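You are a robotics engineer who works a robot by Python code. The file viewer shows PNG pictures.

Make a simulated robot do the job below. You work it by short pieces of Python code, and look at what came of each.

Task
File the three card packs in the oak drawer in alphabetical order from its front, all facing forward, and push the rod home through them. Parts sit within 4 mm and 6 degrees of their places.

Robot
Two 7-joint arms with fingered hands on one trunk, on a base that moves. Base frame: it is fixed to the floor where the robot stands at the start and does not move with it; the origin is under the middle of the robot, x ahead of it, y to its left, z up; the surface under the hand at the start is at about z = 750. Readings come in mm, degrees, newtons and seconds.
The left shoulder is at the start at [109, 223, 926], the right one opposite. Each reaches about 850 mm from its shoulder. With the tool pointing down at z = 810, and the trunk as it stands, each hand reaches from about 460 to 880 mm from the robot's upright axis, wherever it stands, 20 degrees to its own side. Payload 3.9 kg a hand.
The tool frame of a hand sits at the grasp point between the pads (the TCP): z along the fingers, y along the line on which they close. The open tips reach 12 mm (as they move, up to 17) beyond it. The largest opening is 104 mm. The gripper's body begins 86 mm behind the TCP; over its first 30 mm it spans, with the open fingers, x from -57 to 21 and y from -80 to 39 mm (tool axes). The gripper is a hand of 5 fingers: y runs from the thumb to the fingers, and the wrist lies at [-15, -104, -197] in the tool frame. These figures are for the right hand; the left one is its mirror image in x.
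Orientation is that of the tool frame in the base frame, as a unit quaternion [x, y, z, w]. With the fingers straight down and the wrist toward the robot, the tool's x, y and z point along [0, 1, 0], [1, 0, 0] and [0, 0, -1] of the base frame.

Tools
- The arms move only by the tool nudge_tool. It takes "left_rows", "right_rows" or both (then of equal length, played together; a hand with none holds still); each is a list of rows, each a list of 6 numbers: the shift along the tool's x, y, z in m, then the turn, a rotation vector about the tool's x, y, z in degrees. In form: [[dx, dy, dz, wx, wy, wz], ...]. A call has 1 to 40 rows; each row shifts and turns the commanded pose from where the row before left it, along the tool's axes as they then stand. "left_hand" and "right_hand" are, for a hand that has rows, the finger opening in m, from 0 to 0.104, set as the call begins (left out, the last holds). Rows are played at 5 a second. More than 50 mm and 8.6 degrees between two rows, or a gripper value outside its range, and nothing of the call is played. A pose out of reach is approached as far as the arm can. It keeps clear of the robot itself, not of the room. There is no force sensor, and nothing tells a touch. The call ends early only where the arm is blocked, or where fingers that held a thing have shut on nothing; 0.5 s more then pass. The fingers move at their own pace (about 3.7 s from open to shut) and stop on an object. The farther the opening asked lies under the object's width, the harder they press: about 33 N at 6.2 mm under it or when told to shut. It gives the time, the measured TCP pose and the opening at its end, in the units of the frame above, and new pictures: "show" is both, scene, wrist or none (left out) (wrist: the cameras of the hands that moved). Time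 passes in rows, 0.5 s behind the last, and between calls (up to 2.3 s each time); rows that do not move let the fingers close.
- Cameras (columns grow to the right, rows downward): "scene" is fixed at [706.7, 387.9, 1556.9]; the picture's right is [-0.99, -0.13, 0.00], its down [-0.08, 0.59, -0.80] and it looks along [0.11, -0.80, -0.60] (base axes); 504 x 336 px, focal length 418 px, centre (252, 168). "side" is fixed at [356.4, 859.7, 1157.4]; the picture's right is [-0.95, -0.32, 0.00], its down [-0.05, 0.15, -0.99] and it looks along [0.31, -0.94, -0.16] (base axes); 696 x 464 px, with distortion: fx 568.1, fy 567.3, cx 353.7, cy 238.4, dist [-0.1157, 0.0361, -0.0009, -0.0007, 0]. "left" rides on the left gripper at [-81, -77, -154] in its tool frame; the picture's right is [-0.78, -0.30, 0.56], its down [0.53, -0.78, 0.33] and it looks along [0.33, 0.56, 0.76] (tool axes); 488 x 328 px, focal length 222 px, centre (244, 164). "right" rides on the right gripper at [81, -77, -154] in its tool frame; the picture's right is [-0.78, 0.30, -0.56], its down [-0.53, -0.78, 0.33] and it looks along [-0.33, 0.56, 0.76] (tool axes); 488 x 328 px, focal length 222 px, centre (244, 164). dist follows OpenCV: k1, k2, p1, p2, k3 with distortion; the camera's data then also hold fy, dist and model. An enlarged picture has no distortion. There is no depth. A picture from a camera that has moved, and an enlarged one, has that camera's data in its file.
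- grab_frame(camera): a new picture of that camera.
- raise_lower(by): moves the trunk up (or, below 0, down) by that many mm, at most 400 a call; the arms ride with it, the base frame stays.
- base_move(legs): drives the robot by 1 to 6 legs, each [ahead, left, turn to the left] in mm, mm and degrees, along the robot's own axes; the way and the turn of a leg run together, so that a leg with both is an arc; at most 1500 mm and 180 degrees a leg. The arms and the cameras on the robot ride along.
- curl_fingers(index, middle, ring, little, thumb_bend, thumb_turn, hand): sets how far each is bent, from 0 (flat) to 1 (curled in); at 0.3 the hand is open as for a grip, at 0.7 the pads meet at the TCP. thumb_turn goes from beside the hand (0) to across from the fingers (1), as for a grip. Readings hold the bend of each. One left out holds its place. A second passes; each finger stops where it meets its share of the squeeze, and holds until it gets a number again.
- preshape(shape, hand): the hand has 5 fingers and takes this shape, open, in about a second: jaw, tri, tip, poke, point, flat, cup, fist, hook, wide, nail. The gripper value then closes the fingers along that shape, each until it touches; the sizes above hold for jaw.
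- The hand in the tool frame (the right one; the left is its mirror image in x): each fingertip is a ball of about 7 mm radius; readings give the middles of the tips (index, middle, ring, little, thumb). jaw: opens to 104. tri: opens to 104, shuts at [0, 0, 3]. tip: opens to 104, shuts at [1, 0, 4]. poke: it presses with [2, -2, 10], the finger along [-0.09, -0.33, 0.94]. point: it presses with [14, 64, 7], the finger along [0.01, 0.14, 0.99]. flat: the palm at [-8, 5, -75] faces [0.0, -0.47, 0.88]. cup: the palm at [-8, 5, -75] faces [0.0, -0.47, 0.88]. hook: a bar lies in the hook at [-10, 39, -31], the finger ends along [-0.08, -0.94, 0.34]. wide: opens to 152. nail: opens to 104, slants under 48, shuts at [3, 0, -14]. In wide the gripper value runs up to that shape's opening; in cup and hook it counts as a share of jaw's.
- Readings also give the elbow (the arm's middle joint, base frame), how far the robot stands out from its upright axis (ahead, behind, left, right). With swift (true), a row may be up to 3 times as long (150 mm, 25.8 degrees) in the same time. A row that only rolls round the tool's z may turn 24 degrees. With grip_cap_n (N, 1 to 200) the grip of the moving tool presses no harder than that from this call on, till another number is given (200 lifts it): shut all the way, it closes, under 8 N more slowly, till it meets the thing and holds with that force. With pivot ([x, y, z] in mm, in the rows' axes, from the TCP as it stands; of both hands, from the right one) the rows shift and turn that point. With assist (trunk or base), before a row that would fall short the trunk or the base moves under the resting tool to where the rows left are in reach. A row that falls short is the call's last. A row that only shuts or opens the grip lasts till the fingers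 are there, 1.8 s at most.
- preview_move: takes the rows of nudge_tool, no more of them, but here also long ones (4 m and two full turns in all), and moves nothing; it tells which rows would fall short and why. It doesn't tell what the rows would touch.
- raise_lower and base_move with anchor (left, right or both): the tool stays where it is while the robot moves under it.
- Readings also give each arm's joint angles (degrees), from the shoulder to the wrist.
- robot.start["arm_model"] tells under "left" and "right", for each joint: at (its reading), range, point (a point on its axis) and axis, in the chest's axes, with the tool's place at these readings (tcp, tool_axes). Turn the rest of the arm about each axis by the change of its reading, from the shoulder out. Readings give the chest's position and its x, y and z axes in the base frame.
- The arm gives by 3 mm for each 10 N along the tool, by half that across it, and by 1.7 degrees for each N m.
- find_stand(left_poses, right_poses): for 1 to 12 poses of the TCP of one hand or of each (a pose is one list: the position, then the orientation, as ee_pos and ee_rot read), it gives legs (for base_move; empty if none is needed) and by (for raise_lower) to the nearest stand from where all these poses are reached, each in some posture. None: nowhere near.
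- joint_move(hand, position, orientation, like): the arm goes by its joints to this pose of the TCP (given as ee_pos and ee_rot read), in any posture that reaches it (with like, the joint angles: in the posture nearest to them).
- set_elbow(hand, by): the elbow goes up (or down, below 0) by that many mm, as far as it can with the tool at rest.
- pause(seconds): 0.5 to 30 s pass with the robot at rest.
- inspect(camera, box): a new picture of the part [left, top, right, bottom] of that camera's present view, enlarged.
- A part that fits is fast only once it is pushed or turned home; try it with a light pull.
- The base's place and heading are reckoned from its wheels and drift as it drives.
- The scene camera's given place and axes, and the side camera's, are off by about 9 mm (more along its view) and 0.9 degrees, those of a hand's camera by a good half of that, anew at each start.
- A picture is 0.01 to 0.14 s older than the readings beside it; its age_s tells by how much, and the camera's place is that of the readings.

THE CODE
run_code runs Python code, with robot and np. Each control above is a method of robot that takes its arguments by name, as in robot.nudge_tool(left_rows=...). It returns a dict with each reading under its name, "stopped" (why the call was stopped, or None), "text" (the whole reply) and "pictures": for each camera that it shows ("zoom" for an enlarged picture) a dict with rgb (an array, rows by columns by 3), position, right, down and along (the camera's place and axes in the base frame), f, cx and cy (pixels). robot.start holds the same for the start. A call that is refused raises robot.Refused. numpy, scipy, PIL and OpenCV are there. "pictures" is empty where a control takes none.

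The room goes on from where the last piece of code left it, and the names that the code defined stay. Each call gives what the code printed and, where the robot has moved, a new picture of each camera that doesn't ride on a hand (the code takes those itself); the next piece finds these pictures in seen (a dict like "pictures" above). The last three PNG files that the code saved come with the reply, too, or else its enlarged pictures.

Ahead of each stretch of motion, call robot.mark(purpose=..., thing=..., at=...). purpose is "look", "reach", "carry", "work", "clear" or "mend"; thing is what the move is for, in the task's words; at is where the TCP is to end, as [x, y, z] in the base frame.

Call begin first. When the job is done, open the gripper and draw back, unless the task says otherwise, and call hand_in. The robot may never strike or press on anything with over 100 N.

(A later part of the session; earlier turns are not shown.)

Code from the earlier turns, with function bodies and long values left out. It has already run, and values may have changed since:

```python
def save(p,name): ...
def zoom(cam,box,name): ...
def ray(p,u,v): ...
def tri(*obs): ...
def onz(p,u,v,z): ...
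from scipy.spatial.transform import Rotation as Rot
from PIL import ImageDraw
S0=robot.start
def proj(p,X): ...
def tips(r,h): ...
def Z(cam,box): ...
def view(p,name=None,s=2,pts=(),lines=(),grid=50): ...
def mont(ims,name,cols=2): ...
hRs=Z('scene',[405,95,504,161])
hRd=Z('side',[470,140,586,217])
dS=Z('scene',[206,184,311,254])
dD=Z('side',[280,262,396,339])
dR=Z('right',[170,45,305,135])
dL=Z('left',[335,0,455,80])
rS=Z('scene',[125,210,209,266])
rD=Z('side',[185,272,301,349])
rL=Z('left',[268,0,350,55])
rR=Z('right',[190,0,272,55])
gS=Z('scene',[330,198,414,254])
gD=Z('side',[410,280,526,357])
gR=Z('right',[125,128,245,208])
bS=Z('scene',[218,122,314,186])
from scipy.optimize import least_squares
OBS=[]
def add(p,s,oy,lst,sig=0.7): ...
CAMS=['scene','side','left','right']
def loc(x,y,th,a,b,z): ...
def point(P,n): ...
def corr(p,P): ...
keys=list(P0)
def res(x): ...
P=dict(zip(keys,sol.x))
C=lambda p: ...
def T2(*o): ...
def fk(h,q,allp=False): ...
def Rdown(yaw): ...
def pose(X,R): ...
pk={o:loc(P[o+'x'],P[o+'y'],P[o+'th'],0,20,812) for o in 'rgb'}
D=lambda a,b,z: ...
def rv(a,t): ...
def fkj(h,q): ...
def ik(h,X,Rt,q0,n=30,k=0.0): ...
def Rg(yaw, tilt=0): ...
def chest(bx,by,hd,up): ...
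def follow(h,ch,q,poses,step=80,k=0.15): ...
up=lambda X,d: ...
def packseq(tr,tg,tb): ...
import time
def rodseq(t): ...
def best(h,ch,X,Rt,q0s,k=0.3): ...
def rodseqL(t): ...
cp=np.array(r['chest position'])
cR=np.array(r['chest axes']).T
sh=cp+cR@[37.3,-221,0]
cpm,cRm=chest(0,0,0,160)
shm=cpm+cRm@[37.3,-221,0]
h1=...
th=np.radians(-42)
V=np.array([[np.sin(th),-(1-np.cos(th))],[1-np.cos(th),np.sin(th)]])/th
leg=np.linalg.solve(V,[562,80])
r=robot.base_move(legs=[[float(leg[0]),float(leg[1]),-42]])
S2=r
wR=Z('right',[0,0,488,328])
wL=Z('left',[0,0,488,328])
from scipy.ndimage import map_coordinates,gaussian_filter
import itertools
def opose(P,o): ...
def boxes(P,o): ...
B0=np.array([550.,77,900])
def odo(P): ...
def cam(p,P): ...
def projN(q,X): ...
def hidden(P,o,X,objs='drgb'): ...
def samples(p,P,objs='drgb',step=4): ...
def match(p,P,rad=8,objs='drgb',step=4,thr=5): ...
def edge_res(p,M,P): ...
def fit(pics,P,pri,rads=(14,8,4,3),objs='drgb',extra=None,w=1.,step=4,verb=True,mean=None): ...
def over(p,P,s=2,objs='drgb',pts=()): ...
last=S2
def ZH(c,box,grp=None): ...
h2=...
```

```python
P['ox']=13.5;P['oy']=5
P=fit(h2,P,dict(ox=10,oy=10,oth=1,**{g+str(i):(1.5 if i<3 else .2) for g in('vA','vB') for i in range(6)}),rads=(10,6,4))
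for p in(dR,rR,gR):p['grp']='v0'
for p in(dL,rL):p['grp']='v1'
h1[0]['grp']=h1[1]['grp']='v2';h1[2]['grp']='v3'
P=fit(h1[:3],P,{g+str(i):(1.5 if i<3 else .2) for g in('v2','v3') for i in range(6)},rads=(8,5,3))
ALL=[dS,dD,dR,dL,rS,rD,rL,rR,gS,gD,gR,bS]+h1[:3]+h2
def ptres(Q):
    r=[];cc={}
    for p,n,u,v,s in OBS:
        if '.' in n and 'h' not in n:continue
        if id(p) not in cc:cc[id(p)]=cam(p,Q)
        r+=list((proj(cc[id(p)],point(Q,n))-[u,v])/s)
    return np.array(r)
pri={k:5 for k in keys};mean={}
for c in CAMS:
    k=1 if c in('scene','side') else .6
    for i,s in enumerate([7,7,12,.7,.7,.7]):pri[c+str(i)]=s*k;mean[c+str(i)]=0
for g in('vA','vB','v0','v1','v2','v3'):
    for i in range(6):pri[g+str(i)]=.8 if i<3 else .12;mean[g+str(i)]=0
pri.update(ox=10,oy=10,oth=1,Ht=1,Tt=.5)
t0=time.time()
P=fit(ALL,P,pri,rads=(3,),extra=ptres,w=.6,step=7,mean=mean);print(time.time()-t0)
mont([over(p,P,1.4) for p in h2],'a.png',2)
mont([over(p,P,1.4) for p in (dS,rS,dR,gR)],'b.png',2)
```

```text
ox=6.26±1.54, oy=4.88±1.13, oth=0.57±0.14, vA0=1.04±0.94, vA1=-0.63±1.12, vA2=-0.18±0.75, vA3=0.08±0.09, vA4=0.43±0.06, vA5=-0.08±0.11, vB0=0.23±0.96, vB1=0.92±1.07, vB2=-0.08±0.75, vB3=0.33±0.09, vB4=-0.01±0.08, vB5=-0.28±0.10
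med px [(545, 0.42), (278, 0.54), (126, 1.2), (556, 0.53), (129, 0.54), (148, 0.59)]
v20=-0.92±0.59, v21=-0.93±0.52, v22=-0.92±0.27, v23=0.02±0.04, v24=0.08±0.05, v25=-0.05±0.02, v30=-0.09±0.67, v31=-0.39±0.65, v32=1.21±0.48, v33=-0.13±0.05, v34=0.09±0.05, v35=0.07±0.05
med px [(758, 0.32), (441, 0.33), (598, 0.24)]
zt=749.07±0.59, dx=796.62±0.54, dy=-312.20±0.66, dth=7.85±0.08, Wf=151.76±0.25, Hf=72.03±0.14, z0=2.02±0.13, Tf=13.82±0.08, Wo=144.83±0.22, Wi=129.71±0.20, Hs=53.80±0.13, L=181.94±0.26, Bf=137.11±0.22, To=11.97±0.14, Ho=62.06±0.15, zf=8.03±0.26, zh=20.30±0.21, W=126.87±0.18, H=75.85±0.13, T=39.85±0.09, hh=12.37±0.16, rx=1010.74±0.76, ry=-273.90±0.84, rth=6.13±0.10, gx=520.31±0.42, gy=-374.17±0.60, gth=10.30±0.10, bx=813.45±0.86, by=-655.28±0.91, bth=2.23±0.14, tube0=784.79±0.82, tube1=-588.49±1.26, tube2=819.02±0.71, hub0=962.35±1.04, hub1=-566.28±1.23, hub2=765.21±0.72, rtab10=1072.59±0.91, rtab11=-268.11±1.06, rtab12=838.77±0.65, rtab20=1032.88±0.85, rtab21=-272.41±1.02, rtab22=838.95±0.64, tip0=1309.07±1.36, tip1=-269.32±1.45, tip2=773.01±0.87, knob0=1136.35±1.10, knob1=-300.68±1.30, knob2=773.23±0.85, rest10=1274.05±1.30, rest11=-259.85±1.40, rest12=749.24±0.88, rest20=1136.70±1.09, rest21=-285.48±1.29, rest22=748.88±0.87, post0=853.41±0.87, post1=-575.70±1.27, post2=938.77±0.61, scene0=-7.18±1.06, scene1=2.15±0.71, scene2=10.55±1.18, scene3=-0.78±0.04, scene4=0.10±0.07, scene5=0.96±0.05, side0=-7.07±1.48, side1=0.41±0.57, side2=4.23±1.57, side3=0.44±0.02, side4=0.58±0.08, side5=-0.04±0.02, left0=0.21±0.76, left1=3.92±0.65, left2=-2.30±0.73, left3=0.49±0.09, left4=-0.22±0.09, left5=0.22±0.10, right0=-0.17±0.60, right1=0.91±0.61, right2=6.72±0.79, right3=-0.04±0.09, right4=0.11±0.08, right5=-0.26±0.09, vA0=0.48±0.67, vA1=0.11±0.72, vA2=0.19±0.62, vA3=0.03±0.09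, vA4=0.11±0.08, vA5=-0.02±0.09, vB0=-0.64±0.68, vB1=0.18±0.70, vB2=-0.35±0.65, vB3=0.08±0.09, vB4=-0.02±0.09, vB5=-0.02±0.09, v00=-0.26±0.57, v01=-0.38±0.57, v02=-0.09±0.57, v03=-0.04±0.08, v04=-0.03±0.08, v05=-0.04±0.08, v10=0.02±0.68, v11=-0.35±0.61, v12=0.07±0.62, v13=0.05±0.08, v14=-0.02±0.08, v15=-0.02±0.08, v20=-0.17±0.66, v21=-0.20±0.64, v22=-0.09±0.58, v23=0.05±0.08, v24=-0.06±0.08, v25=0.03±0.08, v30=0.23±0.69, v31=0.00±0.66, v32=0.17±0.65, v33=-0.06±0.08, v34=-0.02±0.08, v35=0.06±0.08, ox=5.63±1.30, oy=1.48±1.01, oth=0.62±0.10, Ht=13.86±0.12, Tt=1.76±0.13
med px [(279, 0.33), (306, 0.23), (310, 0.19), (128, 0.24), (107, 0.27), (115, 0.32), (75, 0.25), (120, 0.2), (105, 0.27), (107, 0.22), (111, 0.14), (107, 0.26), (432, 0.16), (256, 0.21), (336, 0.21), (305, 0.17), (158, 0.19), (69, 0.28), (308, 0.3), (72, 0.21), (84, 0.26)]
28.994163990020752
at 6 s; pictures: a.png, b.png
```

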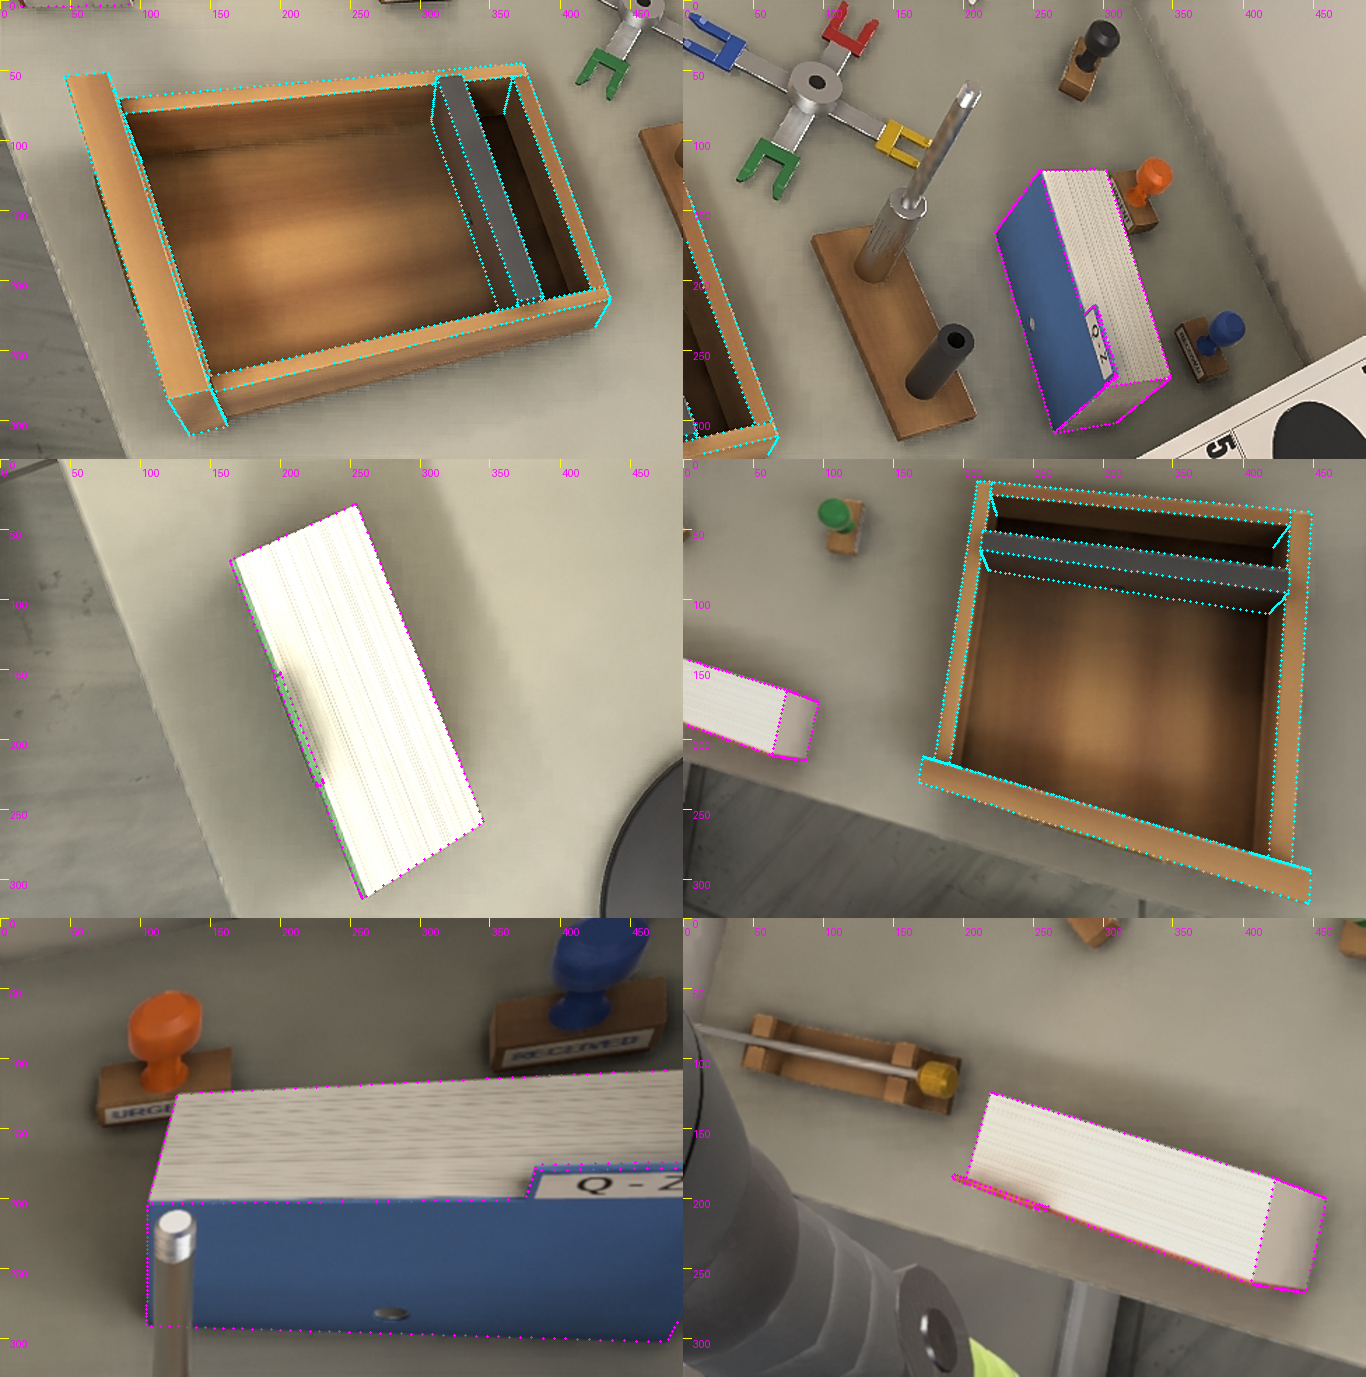

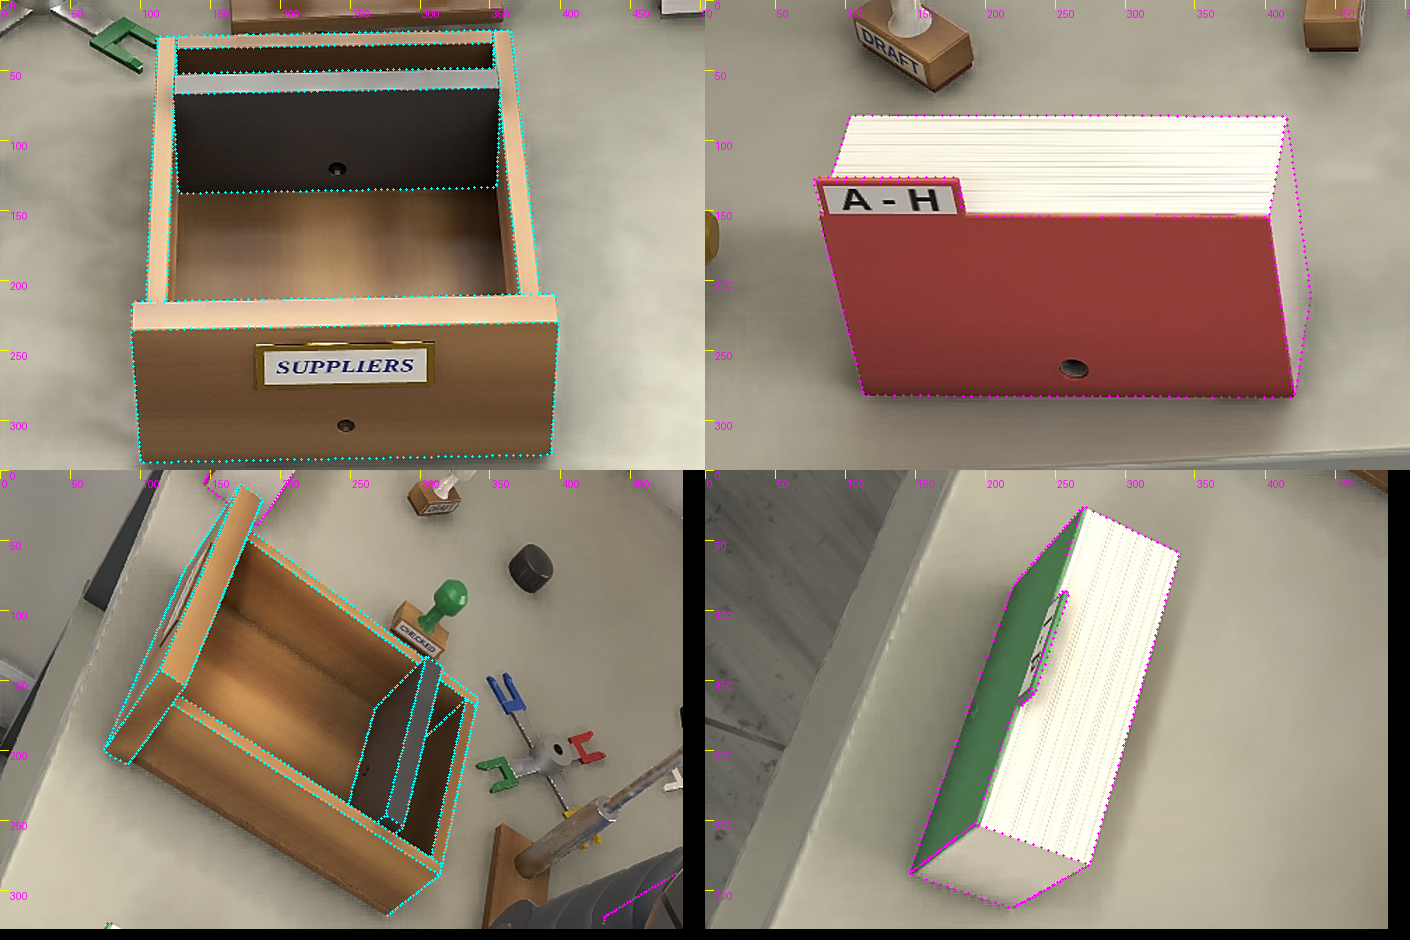

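```python
from scipy.interpolate import CubicSpline,PchipInterpolator
from scipy.spatial.transform import Slerp
def W_(r,h):  # measured tool pose in the calibrated room frame
    Ro,to=odo(P);return Ro@(np.array(r[h+'_ee_pos'])-B0)+B0+to,Ro@Rot.from_quat(r[h+'_ee_rot']).as_matrix()
def toB(X):
    Ro,to=odo(P);return [round(float(v),1) for v in Ro.T@(np.array(X)-B0-to)+B0]
def path(start,wps,v=38,wv=7,n=None,ramp=3,blend=35):
    Xs=[np.array(start[0],float)]+[np.array(w[0],float) for w in wps];Rs=Rot.from_matrix([start[1]]+[w[1] for w in wps])
    d=[max(np.linalg.norm(Xs[i+1]-Xs[i])/v,np.degrees((Rs[i+1]*Rs[i].inv()).magnitude())/wv,1e-3) for i in range(len(wps))]
    u=np.r_[0,np.cumsum(d)];uu=np.linspace(0,u[-1],600);X=np.c_[[np.interp(uu,u,[x[k] for x in Xs]) for k in range(3)]].T
    for i in range(1,len(Xs)-1):
        b=min(blend/v,d[i-1]*.5,d[i]*.5);m=abs(uu-u[i])<b;t=((uu[m]-u[i]+b)/(2*b))[:,None]
        A=Xs[i]-(Xs[i]-Xs[i-1])*b/d[i-1];Bq=Xs[i]+(Xs[i+1]-Xs[i])*b/d[i];X[m]=(1-t)**2*A+2*t*(1-t)*Xs[i]+t*t*Bq
    if n is None:n=int(np.ceil(u[-1]))+ramp
    k=np.arange(n);sp=np.minimum(np.minimum((k+1)/(ramp+1),(n-k)/(ramp+1)),1);s=np.minimum(np.cumsum(sp)/sp.sum()*u[-1],u[-1]);sl=Slerp(u,Rs)
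    return [(np.array([np.interp(q,uu,X[:,k]) for k in range(3)]),sl(q).as_matrix()) for q in s]
def rows_of(start,pl):
    x,R=start;out=[]
    for X,Rn in pl:
        out.append([float(a) for a in np.r_[R.T@(X-x)/1000,Rot.from_matrix(R.T@Rn).as_rotvec(degrees=True)]]);x,R=X,Rn
    return out
def rep(r,h):
    X,R=W_(r,h);print(h,'t',r['time'],'stopped',r['stopped'],'X',X.round(1),'y',R[:,1].round(3),'z',R[:,2].round(3),'w',r[h+'_width'],'\n  q',r[h+'_joint angles'],'elbow',r[h+'_elbow'],'chest',r['chest position'],'\n  tips',r[h+'_fingertips'],r[h+'_bend'])
def go(h,wps,hand=None,pre=False,extra={},**kw):
    global last
    st=W_(last,h);rows=rows_of(st,path(st,wps,**kw));a={h+'_rows':rows}
    if pre:print(len(rows),robot.preview_move(**a)['text']);return
    if hand is not None:a[h+'_hand']=hand
    last=robot.nudge_tool(**a,**extra);rep(last,h);return last
robot.mark(purpose='reach',thing='A-H card pack',at=toB(pk['r']))
last=robot.preshape(shape='wide',hand='right');rep(last,'right')
pc=lambda o,z:loc(P[o+'x'],P[o+'y'],P[o+'th'],0,20,z)
sR=W_(last,'right');sL=W_(last,'left')
pR=path(sR,[(pc('r',900)+[-60,-20,0],Rg(2,0)),(pc('r',850),Rg(P['rth'],0))],blend=60)
pL=path(sL,[([1125,-265,1080],Rg(-92,0))],n=12);pL+=[pL[-1]]*(len(pR)-len(pL))
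rR_,rL_=rows_of(sR,pR),rows_of(sL,pL)
print(len(rR_),robot.preview_move(left_rows=rL_,right_rows=rR_)['text'])
```

```text
right t 7.1 stopped None X [ 571.  -478.8 1229.7] y [ 0.748 -0.664 -0.004] z [-0.002  0.004 -1.   ] w 151.2 
  q [117.6, 69.2, -51.4, 98.6, 88.4, -115.4, 27.2] elbow [309.6, -414.8, 1173.7] chest [545.2, 76.0, 1114.7] 
  tips [[5.3, 82.4, -14.3], [-11.1, 81.6, -11.4], [-28.2, 81.6, -14.9], [-45.5, 74.8, -35.0], [-0.9, -82.4, -14.6]] [0.15, 0.17, 0.14, 0.04, 0.0, 1.0]
20 every row is in reach
left fingertips at the last pose, as now bent (base frame): [[1107.0, -329.0, 1078.0], [1123.0, -331.0, 1077.0], [1140.0, -332.0, 1081.0], [1156.0, -330.0, 1100.0], [1118.0, -212.0, 1079.0]]
right fingertips at the last pose, as now bent (base frame): [[1085.0, -285.0, 864.0], [1087.0, -302.0, 862.0], [1088.0, -319.0, 865.0], [1083.0, -337.0, 884.0], [922.0, -308.0, 865.0]]
at 7 s; pictures: scene, side
```

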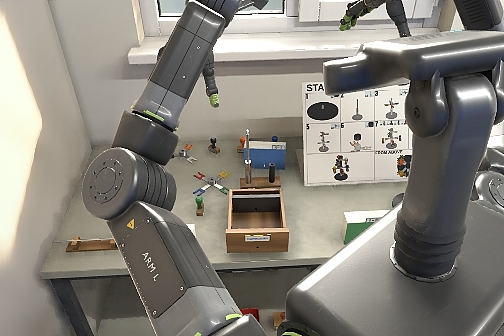

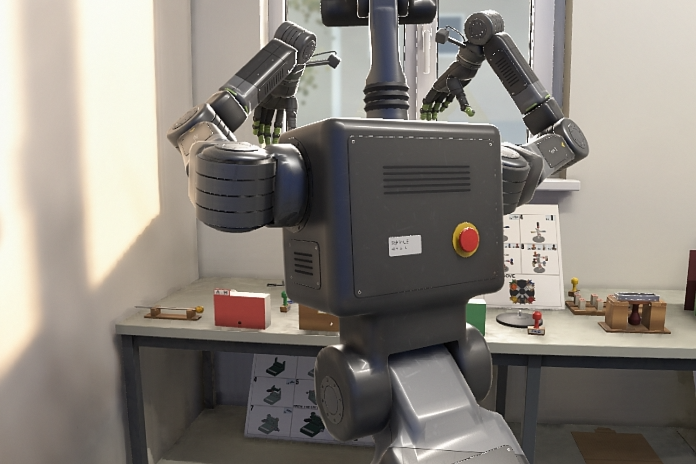

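```python
a=Z('side',[410,0,600,130]);b=Z('scene',[335,0,419,56])
def tipsW(r,h):
    X,R=W_(r,h);return X+np.array(r[h+'_fingertips'])@R.T
mont([over(a,P,1.5,'',tipsW(last,'right')),over(b,P,2,'',tipsW(last,'right'))],'a.png',1)
for (X,R),(Y,Q) in zip(pR,pL):print(X.round(),Y.round())
```

```text
[ 577. -476. 1224.] [ 921. -318. 1180.]
[ 590. -470. 1213.] [ 933. -315. 1174.]
[ 610. -462. 1196.] [ 950. -311. 1166.]
[ 636. -451. 1174.] [ 974. -305. 1154.]
[ 662. -440. 1152.] [ 997. -299. 1143.]
[ 687. -428. 1129.] [1020. -292. 1131.]
[ 713. -417. 1107.] [1044. -286. 1120.]
[ 739. -406. 1084.] [1067. -280. 1109.]
[ 765. -395. 1062.] [1090. -274. 1097.]
[ 791. -384. 1040.] [1108. -270. 1089.]
[ 817. -373. 1017.] [1119. -267. 1083.]
[ 843. -361.  995.] [1125. -265. 1080.]
[ 869. -350.  973.] [1125. -265. 1080.]
[ 894. -339.  950.] [1125. -265. 1080.]
[ 920. -328.  928.] [1125. -265. 1080.]
[ 946. -317.  906.] [1125. -265. 1080.]
[ 973. -307.  883.] [1125. -265. 1080.]
[ 993. -300.  867.] [1125. -265. 1080.]
[1006. -296.  856.] [1125. -265. 1080.]
[1013. -294.  850.] [1125. -265. 1080.]
at 7 s; pictures: a.png
```

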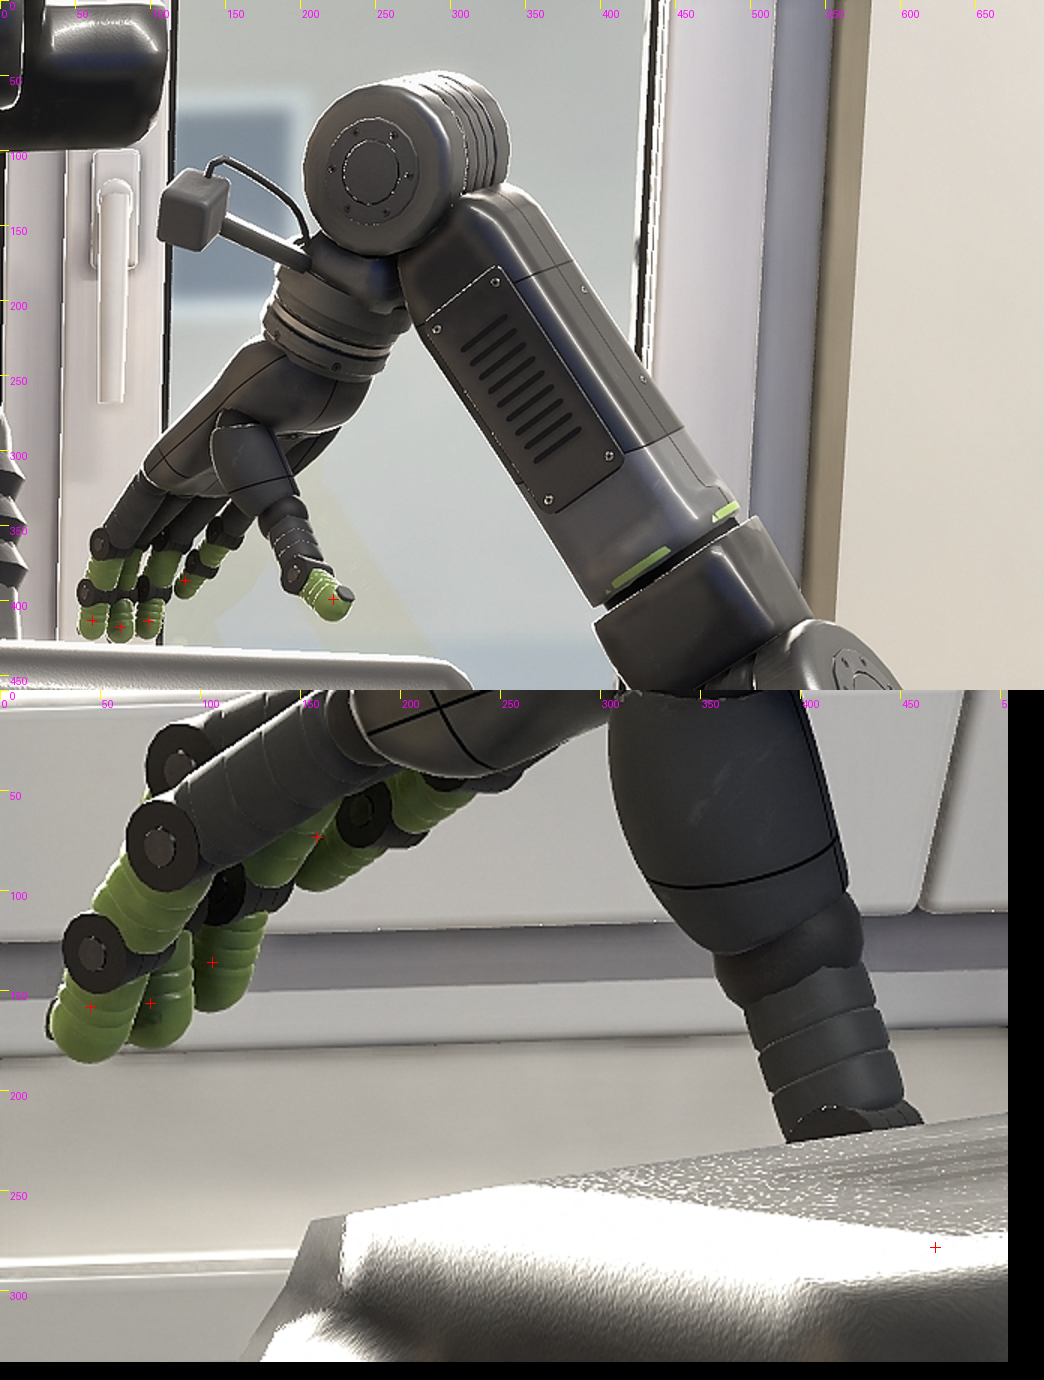

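```python
def onplane(p,u,v,Xt,Rt,x):
    o,d=ray(cam(p,P),u,v);o=Rt.T@(o-Xt);d=Rt.T@d;return (o+d*(x-o[0])/d[0]).round(1)
X0=np.array(S0['right_ee_pos']);R0=Rot.from_quat(S0['right_ee_rot']).as_matrix()
print('thumb .3: tip',onplane(hRd,754/1.5,502/1.5,X0,R0,0),'IP',onplane(hRd,733/1.5,420/1.5,X0,R0,0),'MCP',onplane(hRd,692/1.5,280/1.5,X0,R0,0))
print('thumb .3: tip',onplane(hRs,847/2,416/2,X0,R0,0),'IP',onplane(hRs,864/2,362/2,X0,R0,10))
print('IP disc tri',R0.T@(tri((cam(hRs,P),864/2,362/2),(cam(hRd,P),736/1.5,420/1.5))[0]-X0))
print('index .3: tip',onplane(hRs,256/2,413/2,X0,R0,6),'DIP',onplane(hRs,309/2,372/2,X0,R0,14),'PIP',onplane(hRs,387/2,280/2,X0,R0,15),'MCP',onplane(hRs,510/2,85/2,X0,R0,10))
X,R=W_(last,'right')
print('index .15: tip',onplane(b,88/2,337/2,X,R,5.3),'DIP',onplane(b,92/2,263/2,X,R,13),'PIP',onplane(b,160/2,156/2,X,R,15))
print('thumb 0: tip',onplane(a,333/1.5,603/1.5,X,R,-1),'IP',onplane(a,306/1.5,573/1.5,X,R,0),'MCP',onplane(a,279/1.5,512/1.5,X,R,2))
c=ZH('right',[150,100,400,328]);over(c,P,2,'',tipsW(last,'right')).save('a.png')
```

```text
thumb .3: tip [  0.  -58.3   1.7] IP [  0.  -52.5 -17.9] MCP [  0.  -41.4 -51.4]
thumb .3: tip [ -0.  -58.8   0.5] IP [ 10.  -53.  -18.4]
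IP disc tri [ 10.24960568 -52.87121697 -18.5       ]
index .3: tip [ 6.  58.   3.5] DIP [ 14.   53.  -11.8] PIP [ 15.   43.8 -34.6] MCP [ 10.   30.4 -76.2]
index .15: tip [  5.3  82.4 -10.9] DIP [ 13.   77.6 -26.8] PIP [ 15.   64.6 -48.5]
thumb 0: tip [ -1.  -82.2 -13. ] IP [  0.  -65.1 -27.1] MCP [  2.  -48.2 -54.9]
at 7 s; pictures: a.png
```

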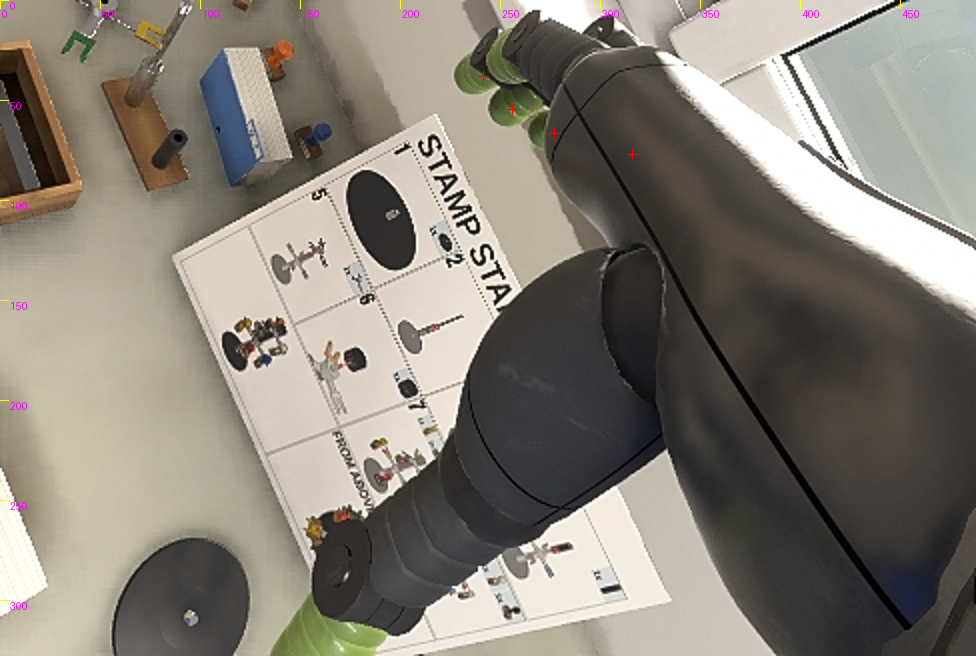

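```python
def Rp(yaw,pitch=0,tilt=0): # pitch>0: thumb higher than the fingers
    return Rdown(yaw)@Rot.from_euler('x',pitch,degrees=True).as_matrix()@Rot.from_euler('y',-tilt,degrees=True).as_matrix()
print(Rp(-90,15).round(2))
def chW(r):
    Ro,to=odo(P);return Ro@(np.array(r['chest position'])-B0)+B0+to,Ro@Rot.from_matrix(np.array(r['chest axes']).T).as_matrix()
pa=lambda o,a,z:loc(P[o+'x'],P[o+'y'],P[o+'th'],a,20,z)
yd=P['dth']-90
seqL=[('r+',pa('r',-3,880),Rp(P['rth']-90)),('r',pa('r',-3,826),Rp(P['rth']-90)),('r+',pa('r',-3,920),Rp(yd)),('d+',D(-3,34,170),Rp(yd)),('d',D(-3,34,88),Rp(yd))]
seqR=[('g+',pa('g',3,890),Rp(P['gth']-90,15)),('g',pa('g',3,835),Rp(P['gth']-90,15)),('g+',pa('g',60,930),Rp(yd,15)),('d+',D(3,75,190),Rp(yd,15)),('d',D(3,75,94),Rp(yd,15)),('d+',D(3,75,190),Rp(yd,15)),('b+',pa('b',-30,940),Rp(P['bth']-90,15)),('b',pa('b',-30,835),Rp(P['bth']-90,15))]
for h,s in(('left',seqL),('right',seqR)):
    for o in follow(h,chW(last),last[h+'_joint angles'],s,step=40):print('  ',*o)
    st=W_(last,h);print(robot.preview_move(**{h+'_rows':rows_of(st,[(x[1],x[2]) for x in s])})['text'])
```

```text
[[ 1.    0.   -0.  ]
 [ 0.   -0.97  0.26]
 [ 0.   -0.26 -0.97]]
   r+ [ 74.  22. -63.  83.  61. -68.  11.] 0.001 45 [1018.  106. 1008.]
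   r [ 70.  22. -65.  81.  58. -63.  10.] 0.0 45 [1011.  112.  984.]
   r+ [ 79.  22. -63.  83.  63. -72.  14.] 0.0 43 [1024.  102. 1032.]
   d+ [ 83.   2. -75.  92.  51. -78.  45.] 0.0 25 [ 965.    3. 1046.]
   d [ 76.   4. -82.  90.  45. -70.  47.] 0.0 27 [ 961.   14. 1008.]
every row is in reach
left fingertips at the last pose, as now bent (base frame): [[789.0, -408.0, 835.0], [806.0, -407.0, 834.0], [823.0, -406.0, 838.0], [838.0, -401.0, 857.0], [780.0, -291.0, 836.0]]
   g+ [ 79.  97. -75. 142.  68. -85.  85.] 0.0 2 [ 200. -345. 1122.]
   g [ 71.  95. -81. 140.  56. -77.  89.] 0.0 4 [ 207. -352. 1118.]
   g+ [  83.   82.  -68.  139.   74. -100.   94.] 0.0 5 [ 268. -396. 1104.]
   d+ [  99.   39.  -87.  103.   73. -100.  101.] 0.0 15 [ 501. -432. 1130.]
   d [ 92.  39. -94. 103.  65. -90. 105.] 0.0 25 [ 502. -432. 1093.]
   d+ [104.  39. -93. 103.  75. -96. 102.] 0.0 19 [ 500. -431. 1149.]
   b+ [100.  30. -91.  32.  75. -79.  49.] 0.0 30 [ 550. -417. 1135.]
   b [ 89.  30. -88.  31.  71. -70.  51.] 0.0 29 [ 552. -416. 1080.]
every row is in reach
right fingertips at the last pose, as now bent (base frame): [[779.0, -762.0, 828.0], [762.0, -762.0, 826.0], [745.0, -763.0, 829.0], [728.0, -761.0, 849.0], [768.0, -603.0, 872.0]]
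at 7 s; pictures: scene, side
```

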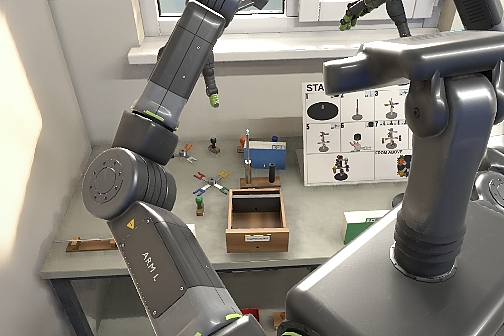

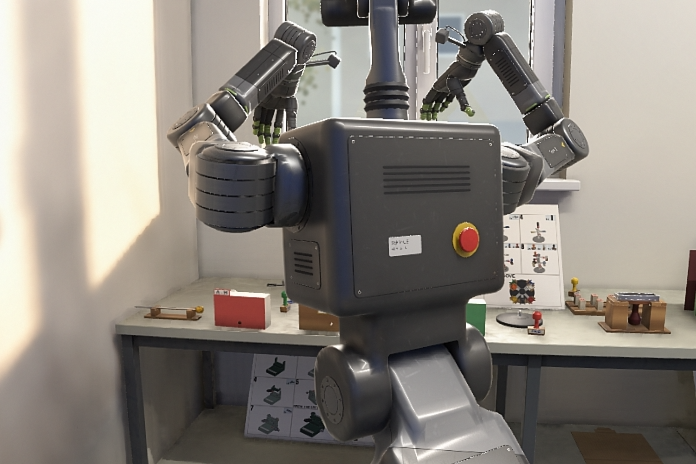

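```python
Rr=Rp(P['rth']-90)
robot.mark(purpose='reach',thing='A-H card pack',at=toB(pa('r',-4,826)))
go('left',[(pa('r',-4,900),Rr),(pa('r',-4,828),Rr)],hand=0.064,blend=45)
def boxfor(c,pts,m=8):
    p=robot.grab_frame(camera=c)['pictures'][c];p['cam']=c;p['moved']=True;H,W=p['rgb'].shape[:2]
    uv=projN(cam(p,P),np.array(pts));lo=np.maximum(uv.min(0)-m,0);hi=np.minimum(uv.max(0)+m,[W,H]);return [int(lo[0]),int(lo[1]),int(hi[0]),int(hi[1])]
def corners(o):
    R,t=opose(P,o);return np.array([lo+np.array(f)*(hi-lo) for lo,hi in boxes(P,o) for f in itertools.product((0,1),repeat=3)])@R.T+t
a=ZH('left',[0,0,488,328]);b=Z('side',[185,255,301,332])
mont([over(a,P,2,pts=tipsW(last,'left')),over(b,P,1.5,pts=tipsW(last,'left'))],'a.png',1)
```

```text
left t 11.1 stopped None X [1009.4 -291.8  829.4] y [ 0.105 -0.995  0.   ] z [ 0.002  0.    -1.   ] w 65.9 
  q [70.3, 23.3, -66.4, 82.6, 58.3, -62.6, 11.4] elbow [1009.3, 107.9, 987.8] chest [546.4, 76.5, 1115.1] 
  tips [[-6.5, 39.0, 2.9], [11.0, 39.1, 4.2], [26.6, 39.6, -0.2], [43.8, 42.0, -12.7], [0.5, -39.6, 2.3]] [0.45, 0.45, 0.45, 0.46, 0.45, 0.99]
at 11 s; pictures: scene, side, a.png
```

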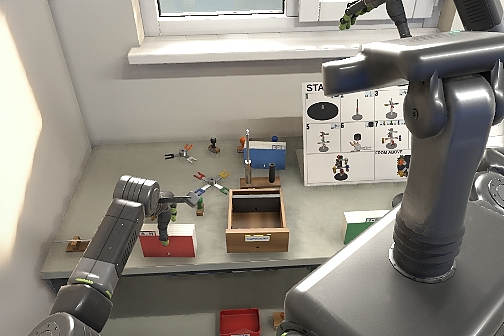

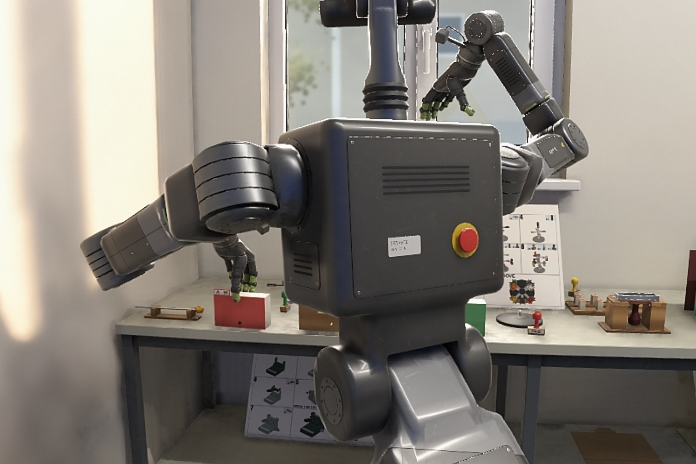

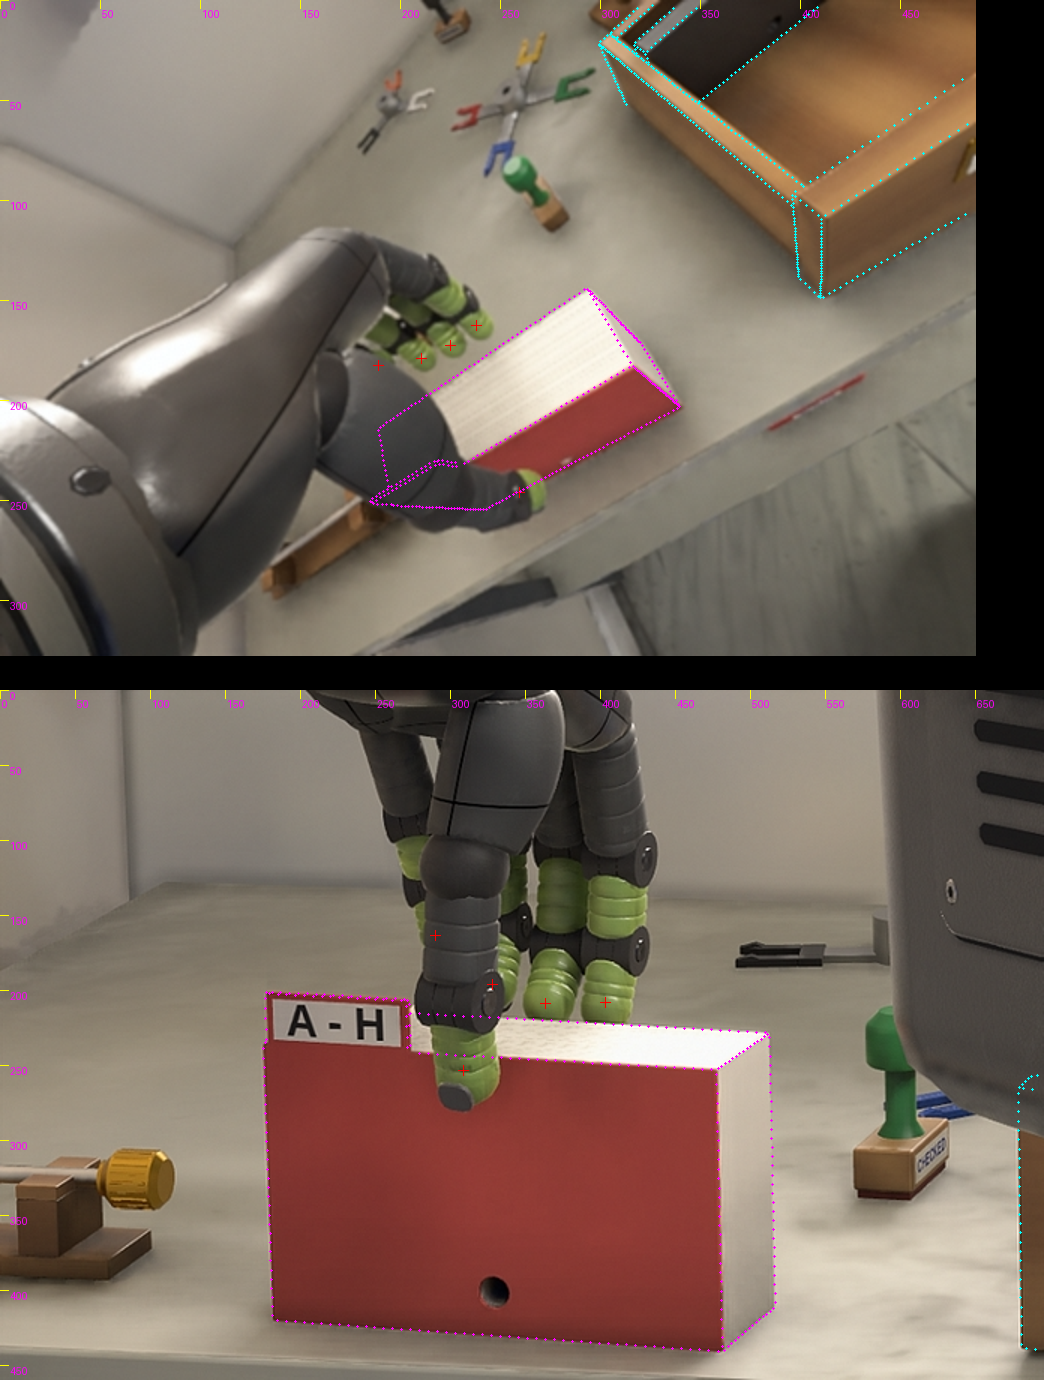

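```python
gi=[0]
def newg():
    gi[0]+=1;return 'w%d_'%gi[0]
gp=lambda g,a=1.5,b=.25:{g+str(i):(a if i<3 else b) for i in range(6)}
def tool_seen(r,h,p,P):  # tool pose as the hand camera's fit gives it
    X,R=W_(r,h);q0=cam(dict(p,grp=None),P);q1=cam(p,P);A=np.array([q0['right'],q0['down'],q0['along']]).T;Bm=np.array([q1['right'],q1['down'],q1['along']]).T
    dR_=Rot.from_matrix(Bm@A.T).as_matrix();return q1['position']+dR_@(X-q0['position']),dR_@R
g=newg();pics=[ZH('left',[215,135,355,245],g),ZH('left',[285,0,488,155],g)]
P=fit(pics,P,gp(g),rads=(8,5,3));Xs,Rs=tool_seen(last,'left',pics[0],P);Xm,Rm=W_(last,'left');print(Xs.round(1),(Xs-Xm).round(1))
HL=[(last,pics)]
tgt=pa('r',-4,822)-(Xs-Xm)*.6
st=W_(last,'left');rows=rows_of(st,path(st,[(tgt,Rp(P['rth']-90,3))],n=2,ramp=0))+[[0]*6]*6
last=robot.nudge_tool(left_rows=rows,left_hand=0.032,grip_cap_n=25);rep(last,'left')
a=ZH('left',[170,125,360,275]);b=Z('side',[185,255,301,332]);c=ZH('right',[0,10,120,110])
mont([over(a,P,2,pts=tipsW(last,'left')),over(b,P,1.5,pts=tipsW(last,'left'))],'a.png',1);over(c,P,2,pts=tipsW(last,'left')).save('b.png')
```

```text
w1_0=-0.34±0.17, w1_1=-0.42±0.11, w1_2=0.95±0.13, w1_3=-0.00±0.03, w1_4=-0.14±0.05, w1_5=0.15±0.02
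med px [(120, 0.32), (229, 0.17)]
[1010.3 -292.9  829.3] [ 0.9 -1.  -0.1]
left t 13.2 stopped None X [1007.6 -293.9  823.1] y [ 0.111 -0.993 -0.052] z [-0.007  0.052 -0.999] w 34.5 
  q [71.1, 21.2, -67.1, 79.3, 59.1, -64.6, 10.7] elbow [1005.0, 95.9, 990.3] chest [546.4, 76.3, 1115.1] 
  tips [[-5.5, 24.0, 4.8], [11.4, 23.5, 2.9], [27.4, 23.7, 0.1], [43.1, 20.5, -11.6], [-0.4, -26.5, 3.0]] [0.57, 0.57, 0.58, 0.62, 0.55, 1.0]
at 13 s; pictures: scene, side, a.png, b.png
```

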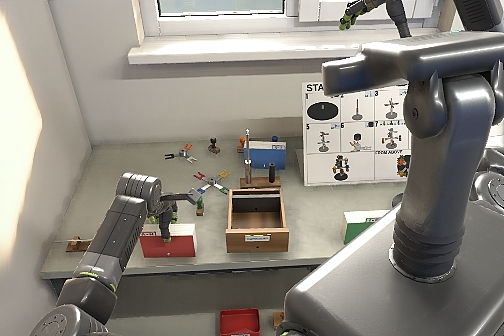

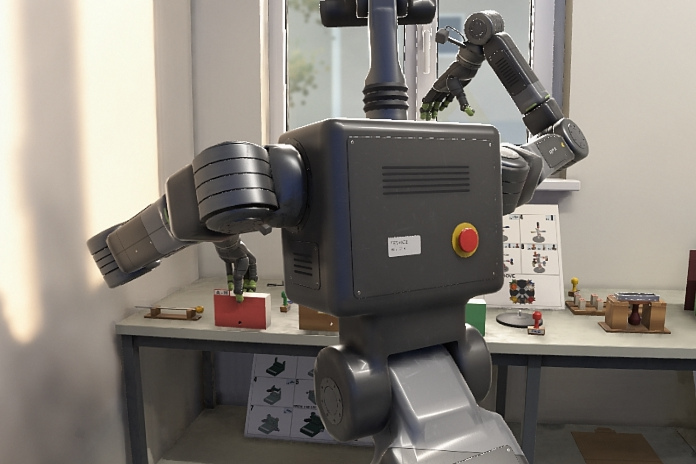

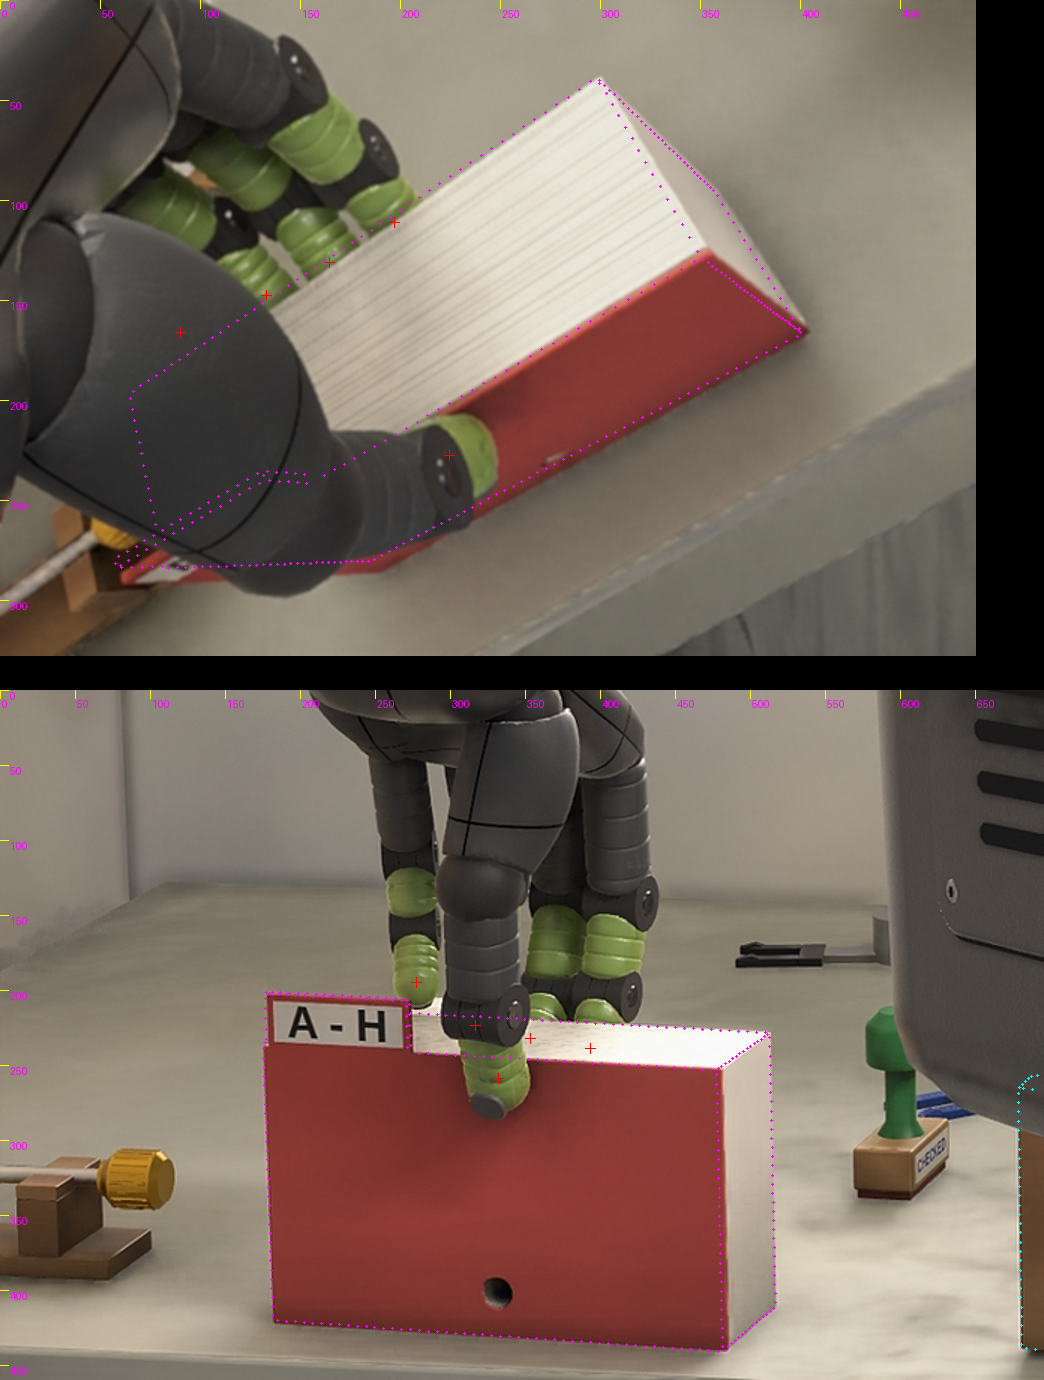

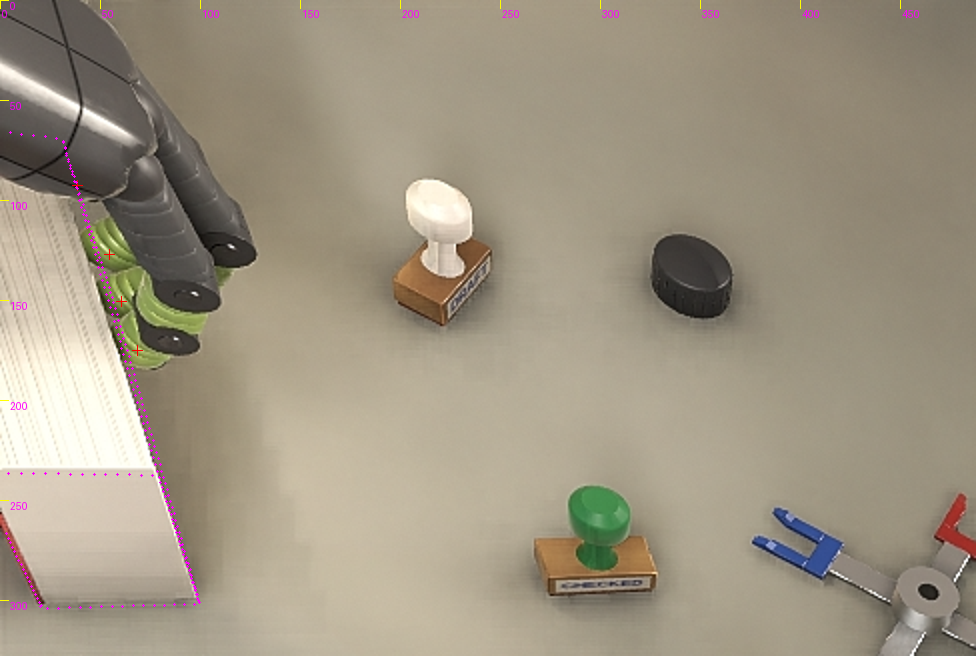

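```python
op=lambda o,a=3,b=2:{o+'x':a,o+'y':a,o+'_z':a,o+'th':b,o+'_rx':b,o+'_ry':b}
def setpose(P,o,R,t):
    e=Rot.from_matrix(R).as_euler('ZXY',degrees=True);P[o+'th'],P[o+'_rx'],P[o+'_ry']=e;P[o+'x'],P[o+'y'],P[o+'_z']=t[0],t[1],t[2]-P['zt']
def inhand(o,XR):
    R,t=opose(P,o);return XR[1].T@R,XR[1].T@(t-XR[0])
def predict(o,XR,ih):setpose(P,o,XR[1]@ih[0],XR[0]+XR[1]@ih[1])
def show_ih(ih):print('in hand: top centre',(ih[1]+ih[0]@[0,-20,76]).round(1),'bottom centre',(ih[1]+ih[0]@[0,-20,0]).round(1),'long axis',ih[0][:,0].round(3))
g=newg();a['grp']=g;pics=[a,ZH('left',[285,0,488,155],g),b]
P=fit(pics,P,{**gp(g),**op('r')},rads=(8,5,3));ih=inhand('r',tool_seen(last,'left',a,P));show_ih(ih)
robot.mark(purpose='carry',thing='A-H card pack',at=toB(D(-4,34.5,83)))
X,R=W_(last,'left');go('left',[(X+[0,0,22],R)],n=4,ramp=2)
predict('r',W_(last,'left'),ih)
g=newg();a=ZH('left',[170,125,360,275],g);b=Z('side',[185,255,301,332]);pics=[a,ZH('left',[285,0,488,155],g),b]
P=fit(pics,P,{**gp(g),**op('r')},rads=(12,8,5,3));ih=inhand('r',tool_seen(last,'left',a,P));show_ih(ih)
mont([over(a,P,2,pts=tipsW(last,'left')),over(b,P,1.5,pts=tipsW(last,'left'))],'a.png',1)
```

```text
w2_0=-0.33±0.21, w2_1=-0.61±0.15, w2_2=1.69±0.13, w2_3=-0.03±0.03, w2_4=-0.09±0.06, w2_5=0.03±0.03, rx=1009.55±0.07, ry=-273.18±0.10, r_z=0.16±0.05, rth=7.71±0.05, r_rx=0.12±0.07, r_ry=-0.07±0.05
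med px [(149, 0.19), (210, 0.19), (189, 0.4)]
in hand: top centre [ 3.8 -1.8 -2.8] bottom centre [ 3.9  2.  73.1] long axis [ 1.    -0.023  0.   ]
left t 14.5 stopped None X [1007.1 -294.3  844.6] y [ 0.111 -0.992 -0.054] z [-0.005  0.054 -0.999] w 34.3 
  q [72.9, 21.2, -66.2, 80.2, 60.2, -67.0, 11.1] elbow [1010.9, 97.5, 1000.9] chest [546.7, 76.2, 1115.1] 
  tips [[-5.5, 24.0, 4.8], [11.0, 24.0, 4.0], [27.2, 24.2, -0.1], [43.1, 20.5, -11.6], [0.4, -26.2, 2.6]] [0.57, 0.57, 0.57, 0.62, 0.56, 1.0]
w3_0=-1.42±0.22, w3_1=-0.77±0.14, w3_2=0.48±0.14, w3_3=-0.02±0.03, w3_4=-0.18±0.06, w3_5=-0.00±0.03, rx=1009.83±0.08, ry=-273.16±0.11, r_z=21.72±0.05, rth=6.42±0.05, r_rx=0.50±0.07, r_ry=0.25±0.04
med px [(147, 0.22), (240, 0.19), (188, 0.41)]
in hand: top centre [ 4.1 -1.5 -1. ] bottom centre [ 3.5  1.8 74.9] long axis [1.    0.    0.008]
at 15 s; pictures: scene, side, a.png
```

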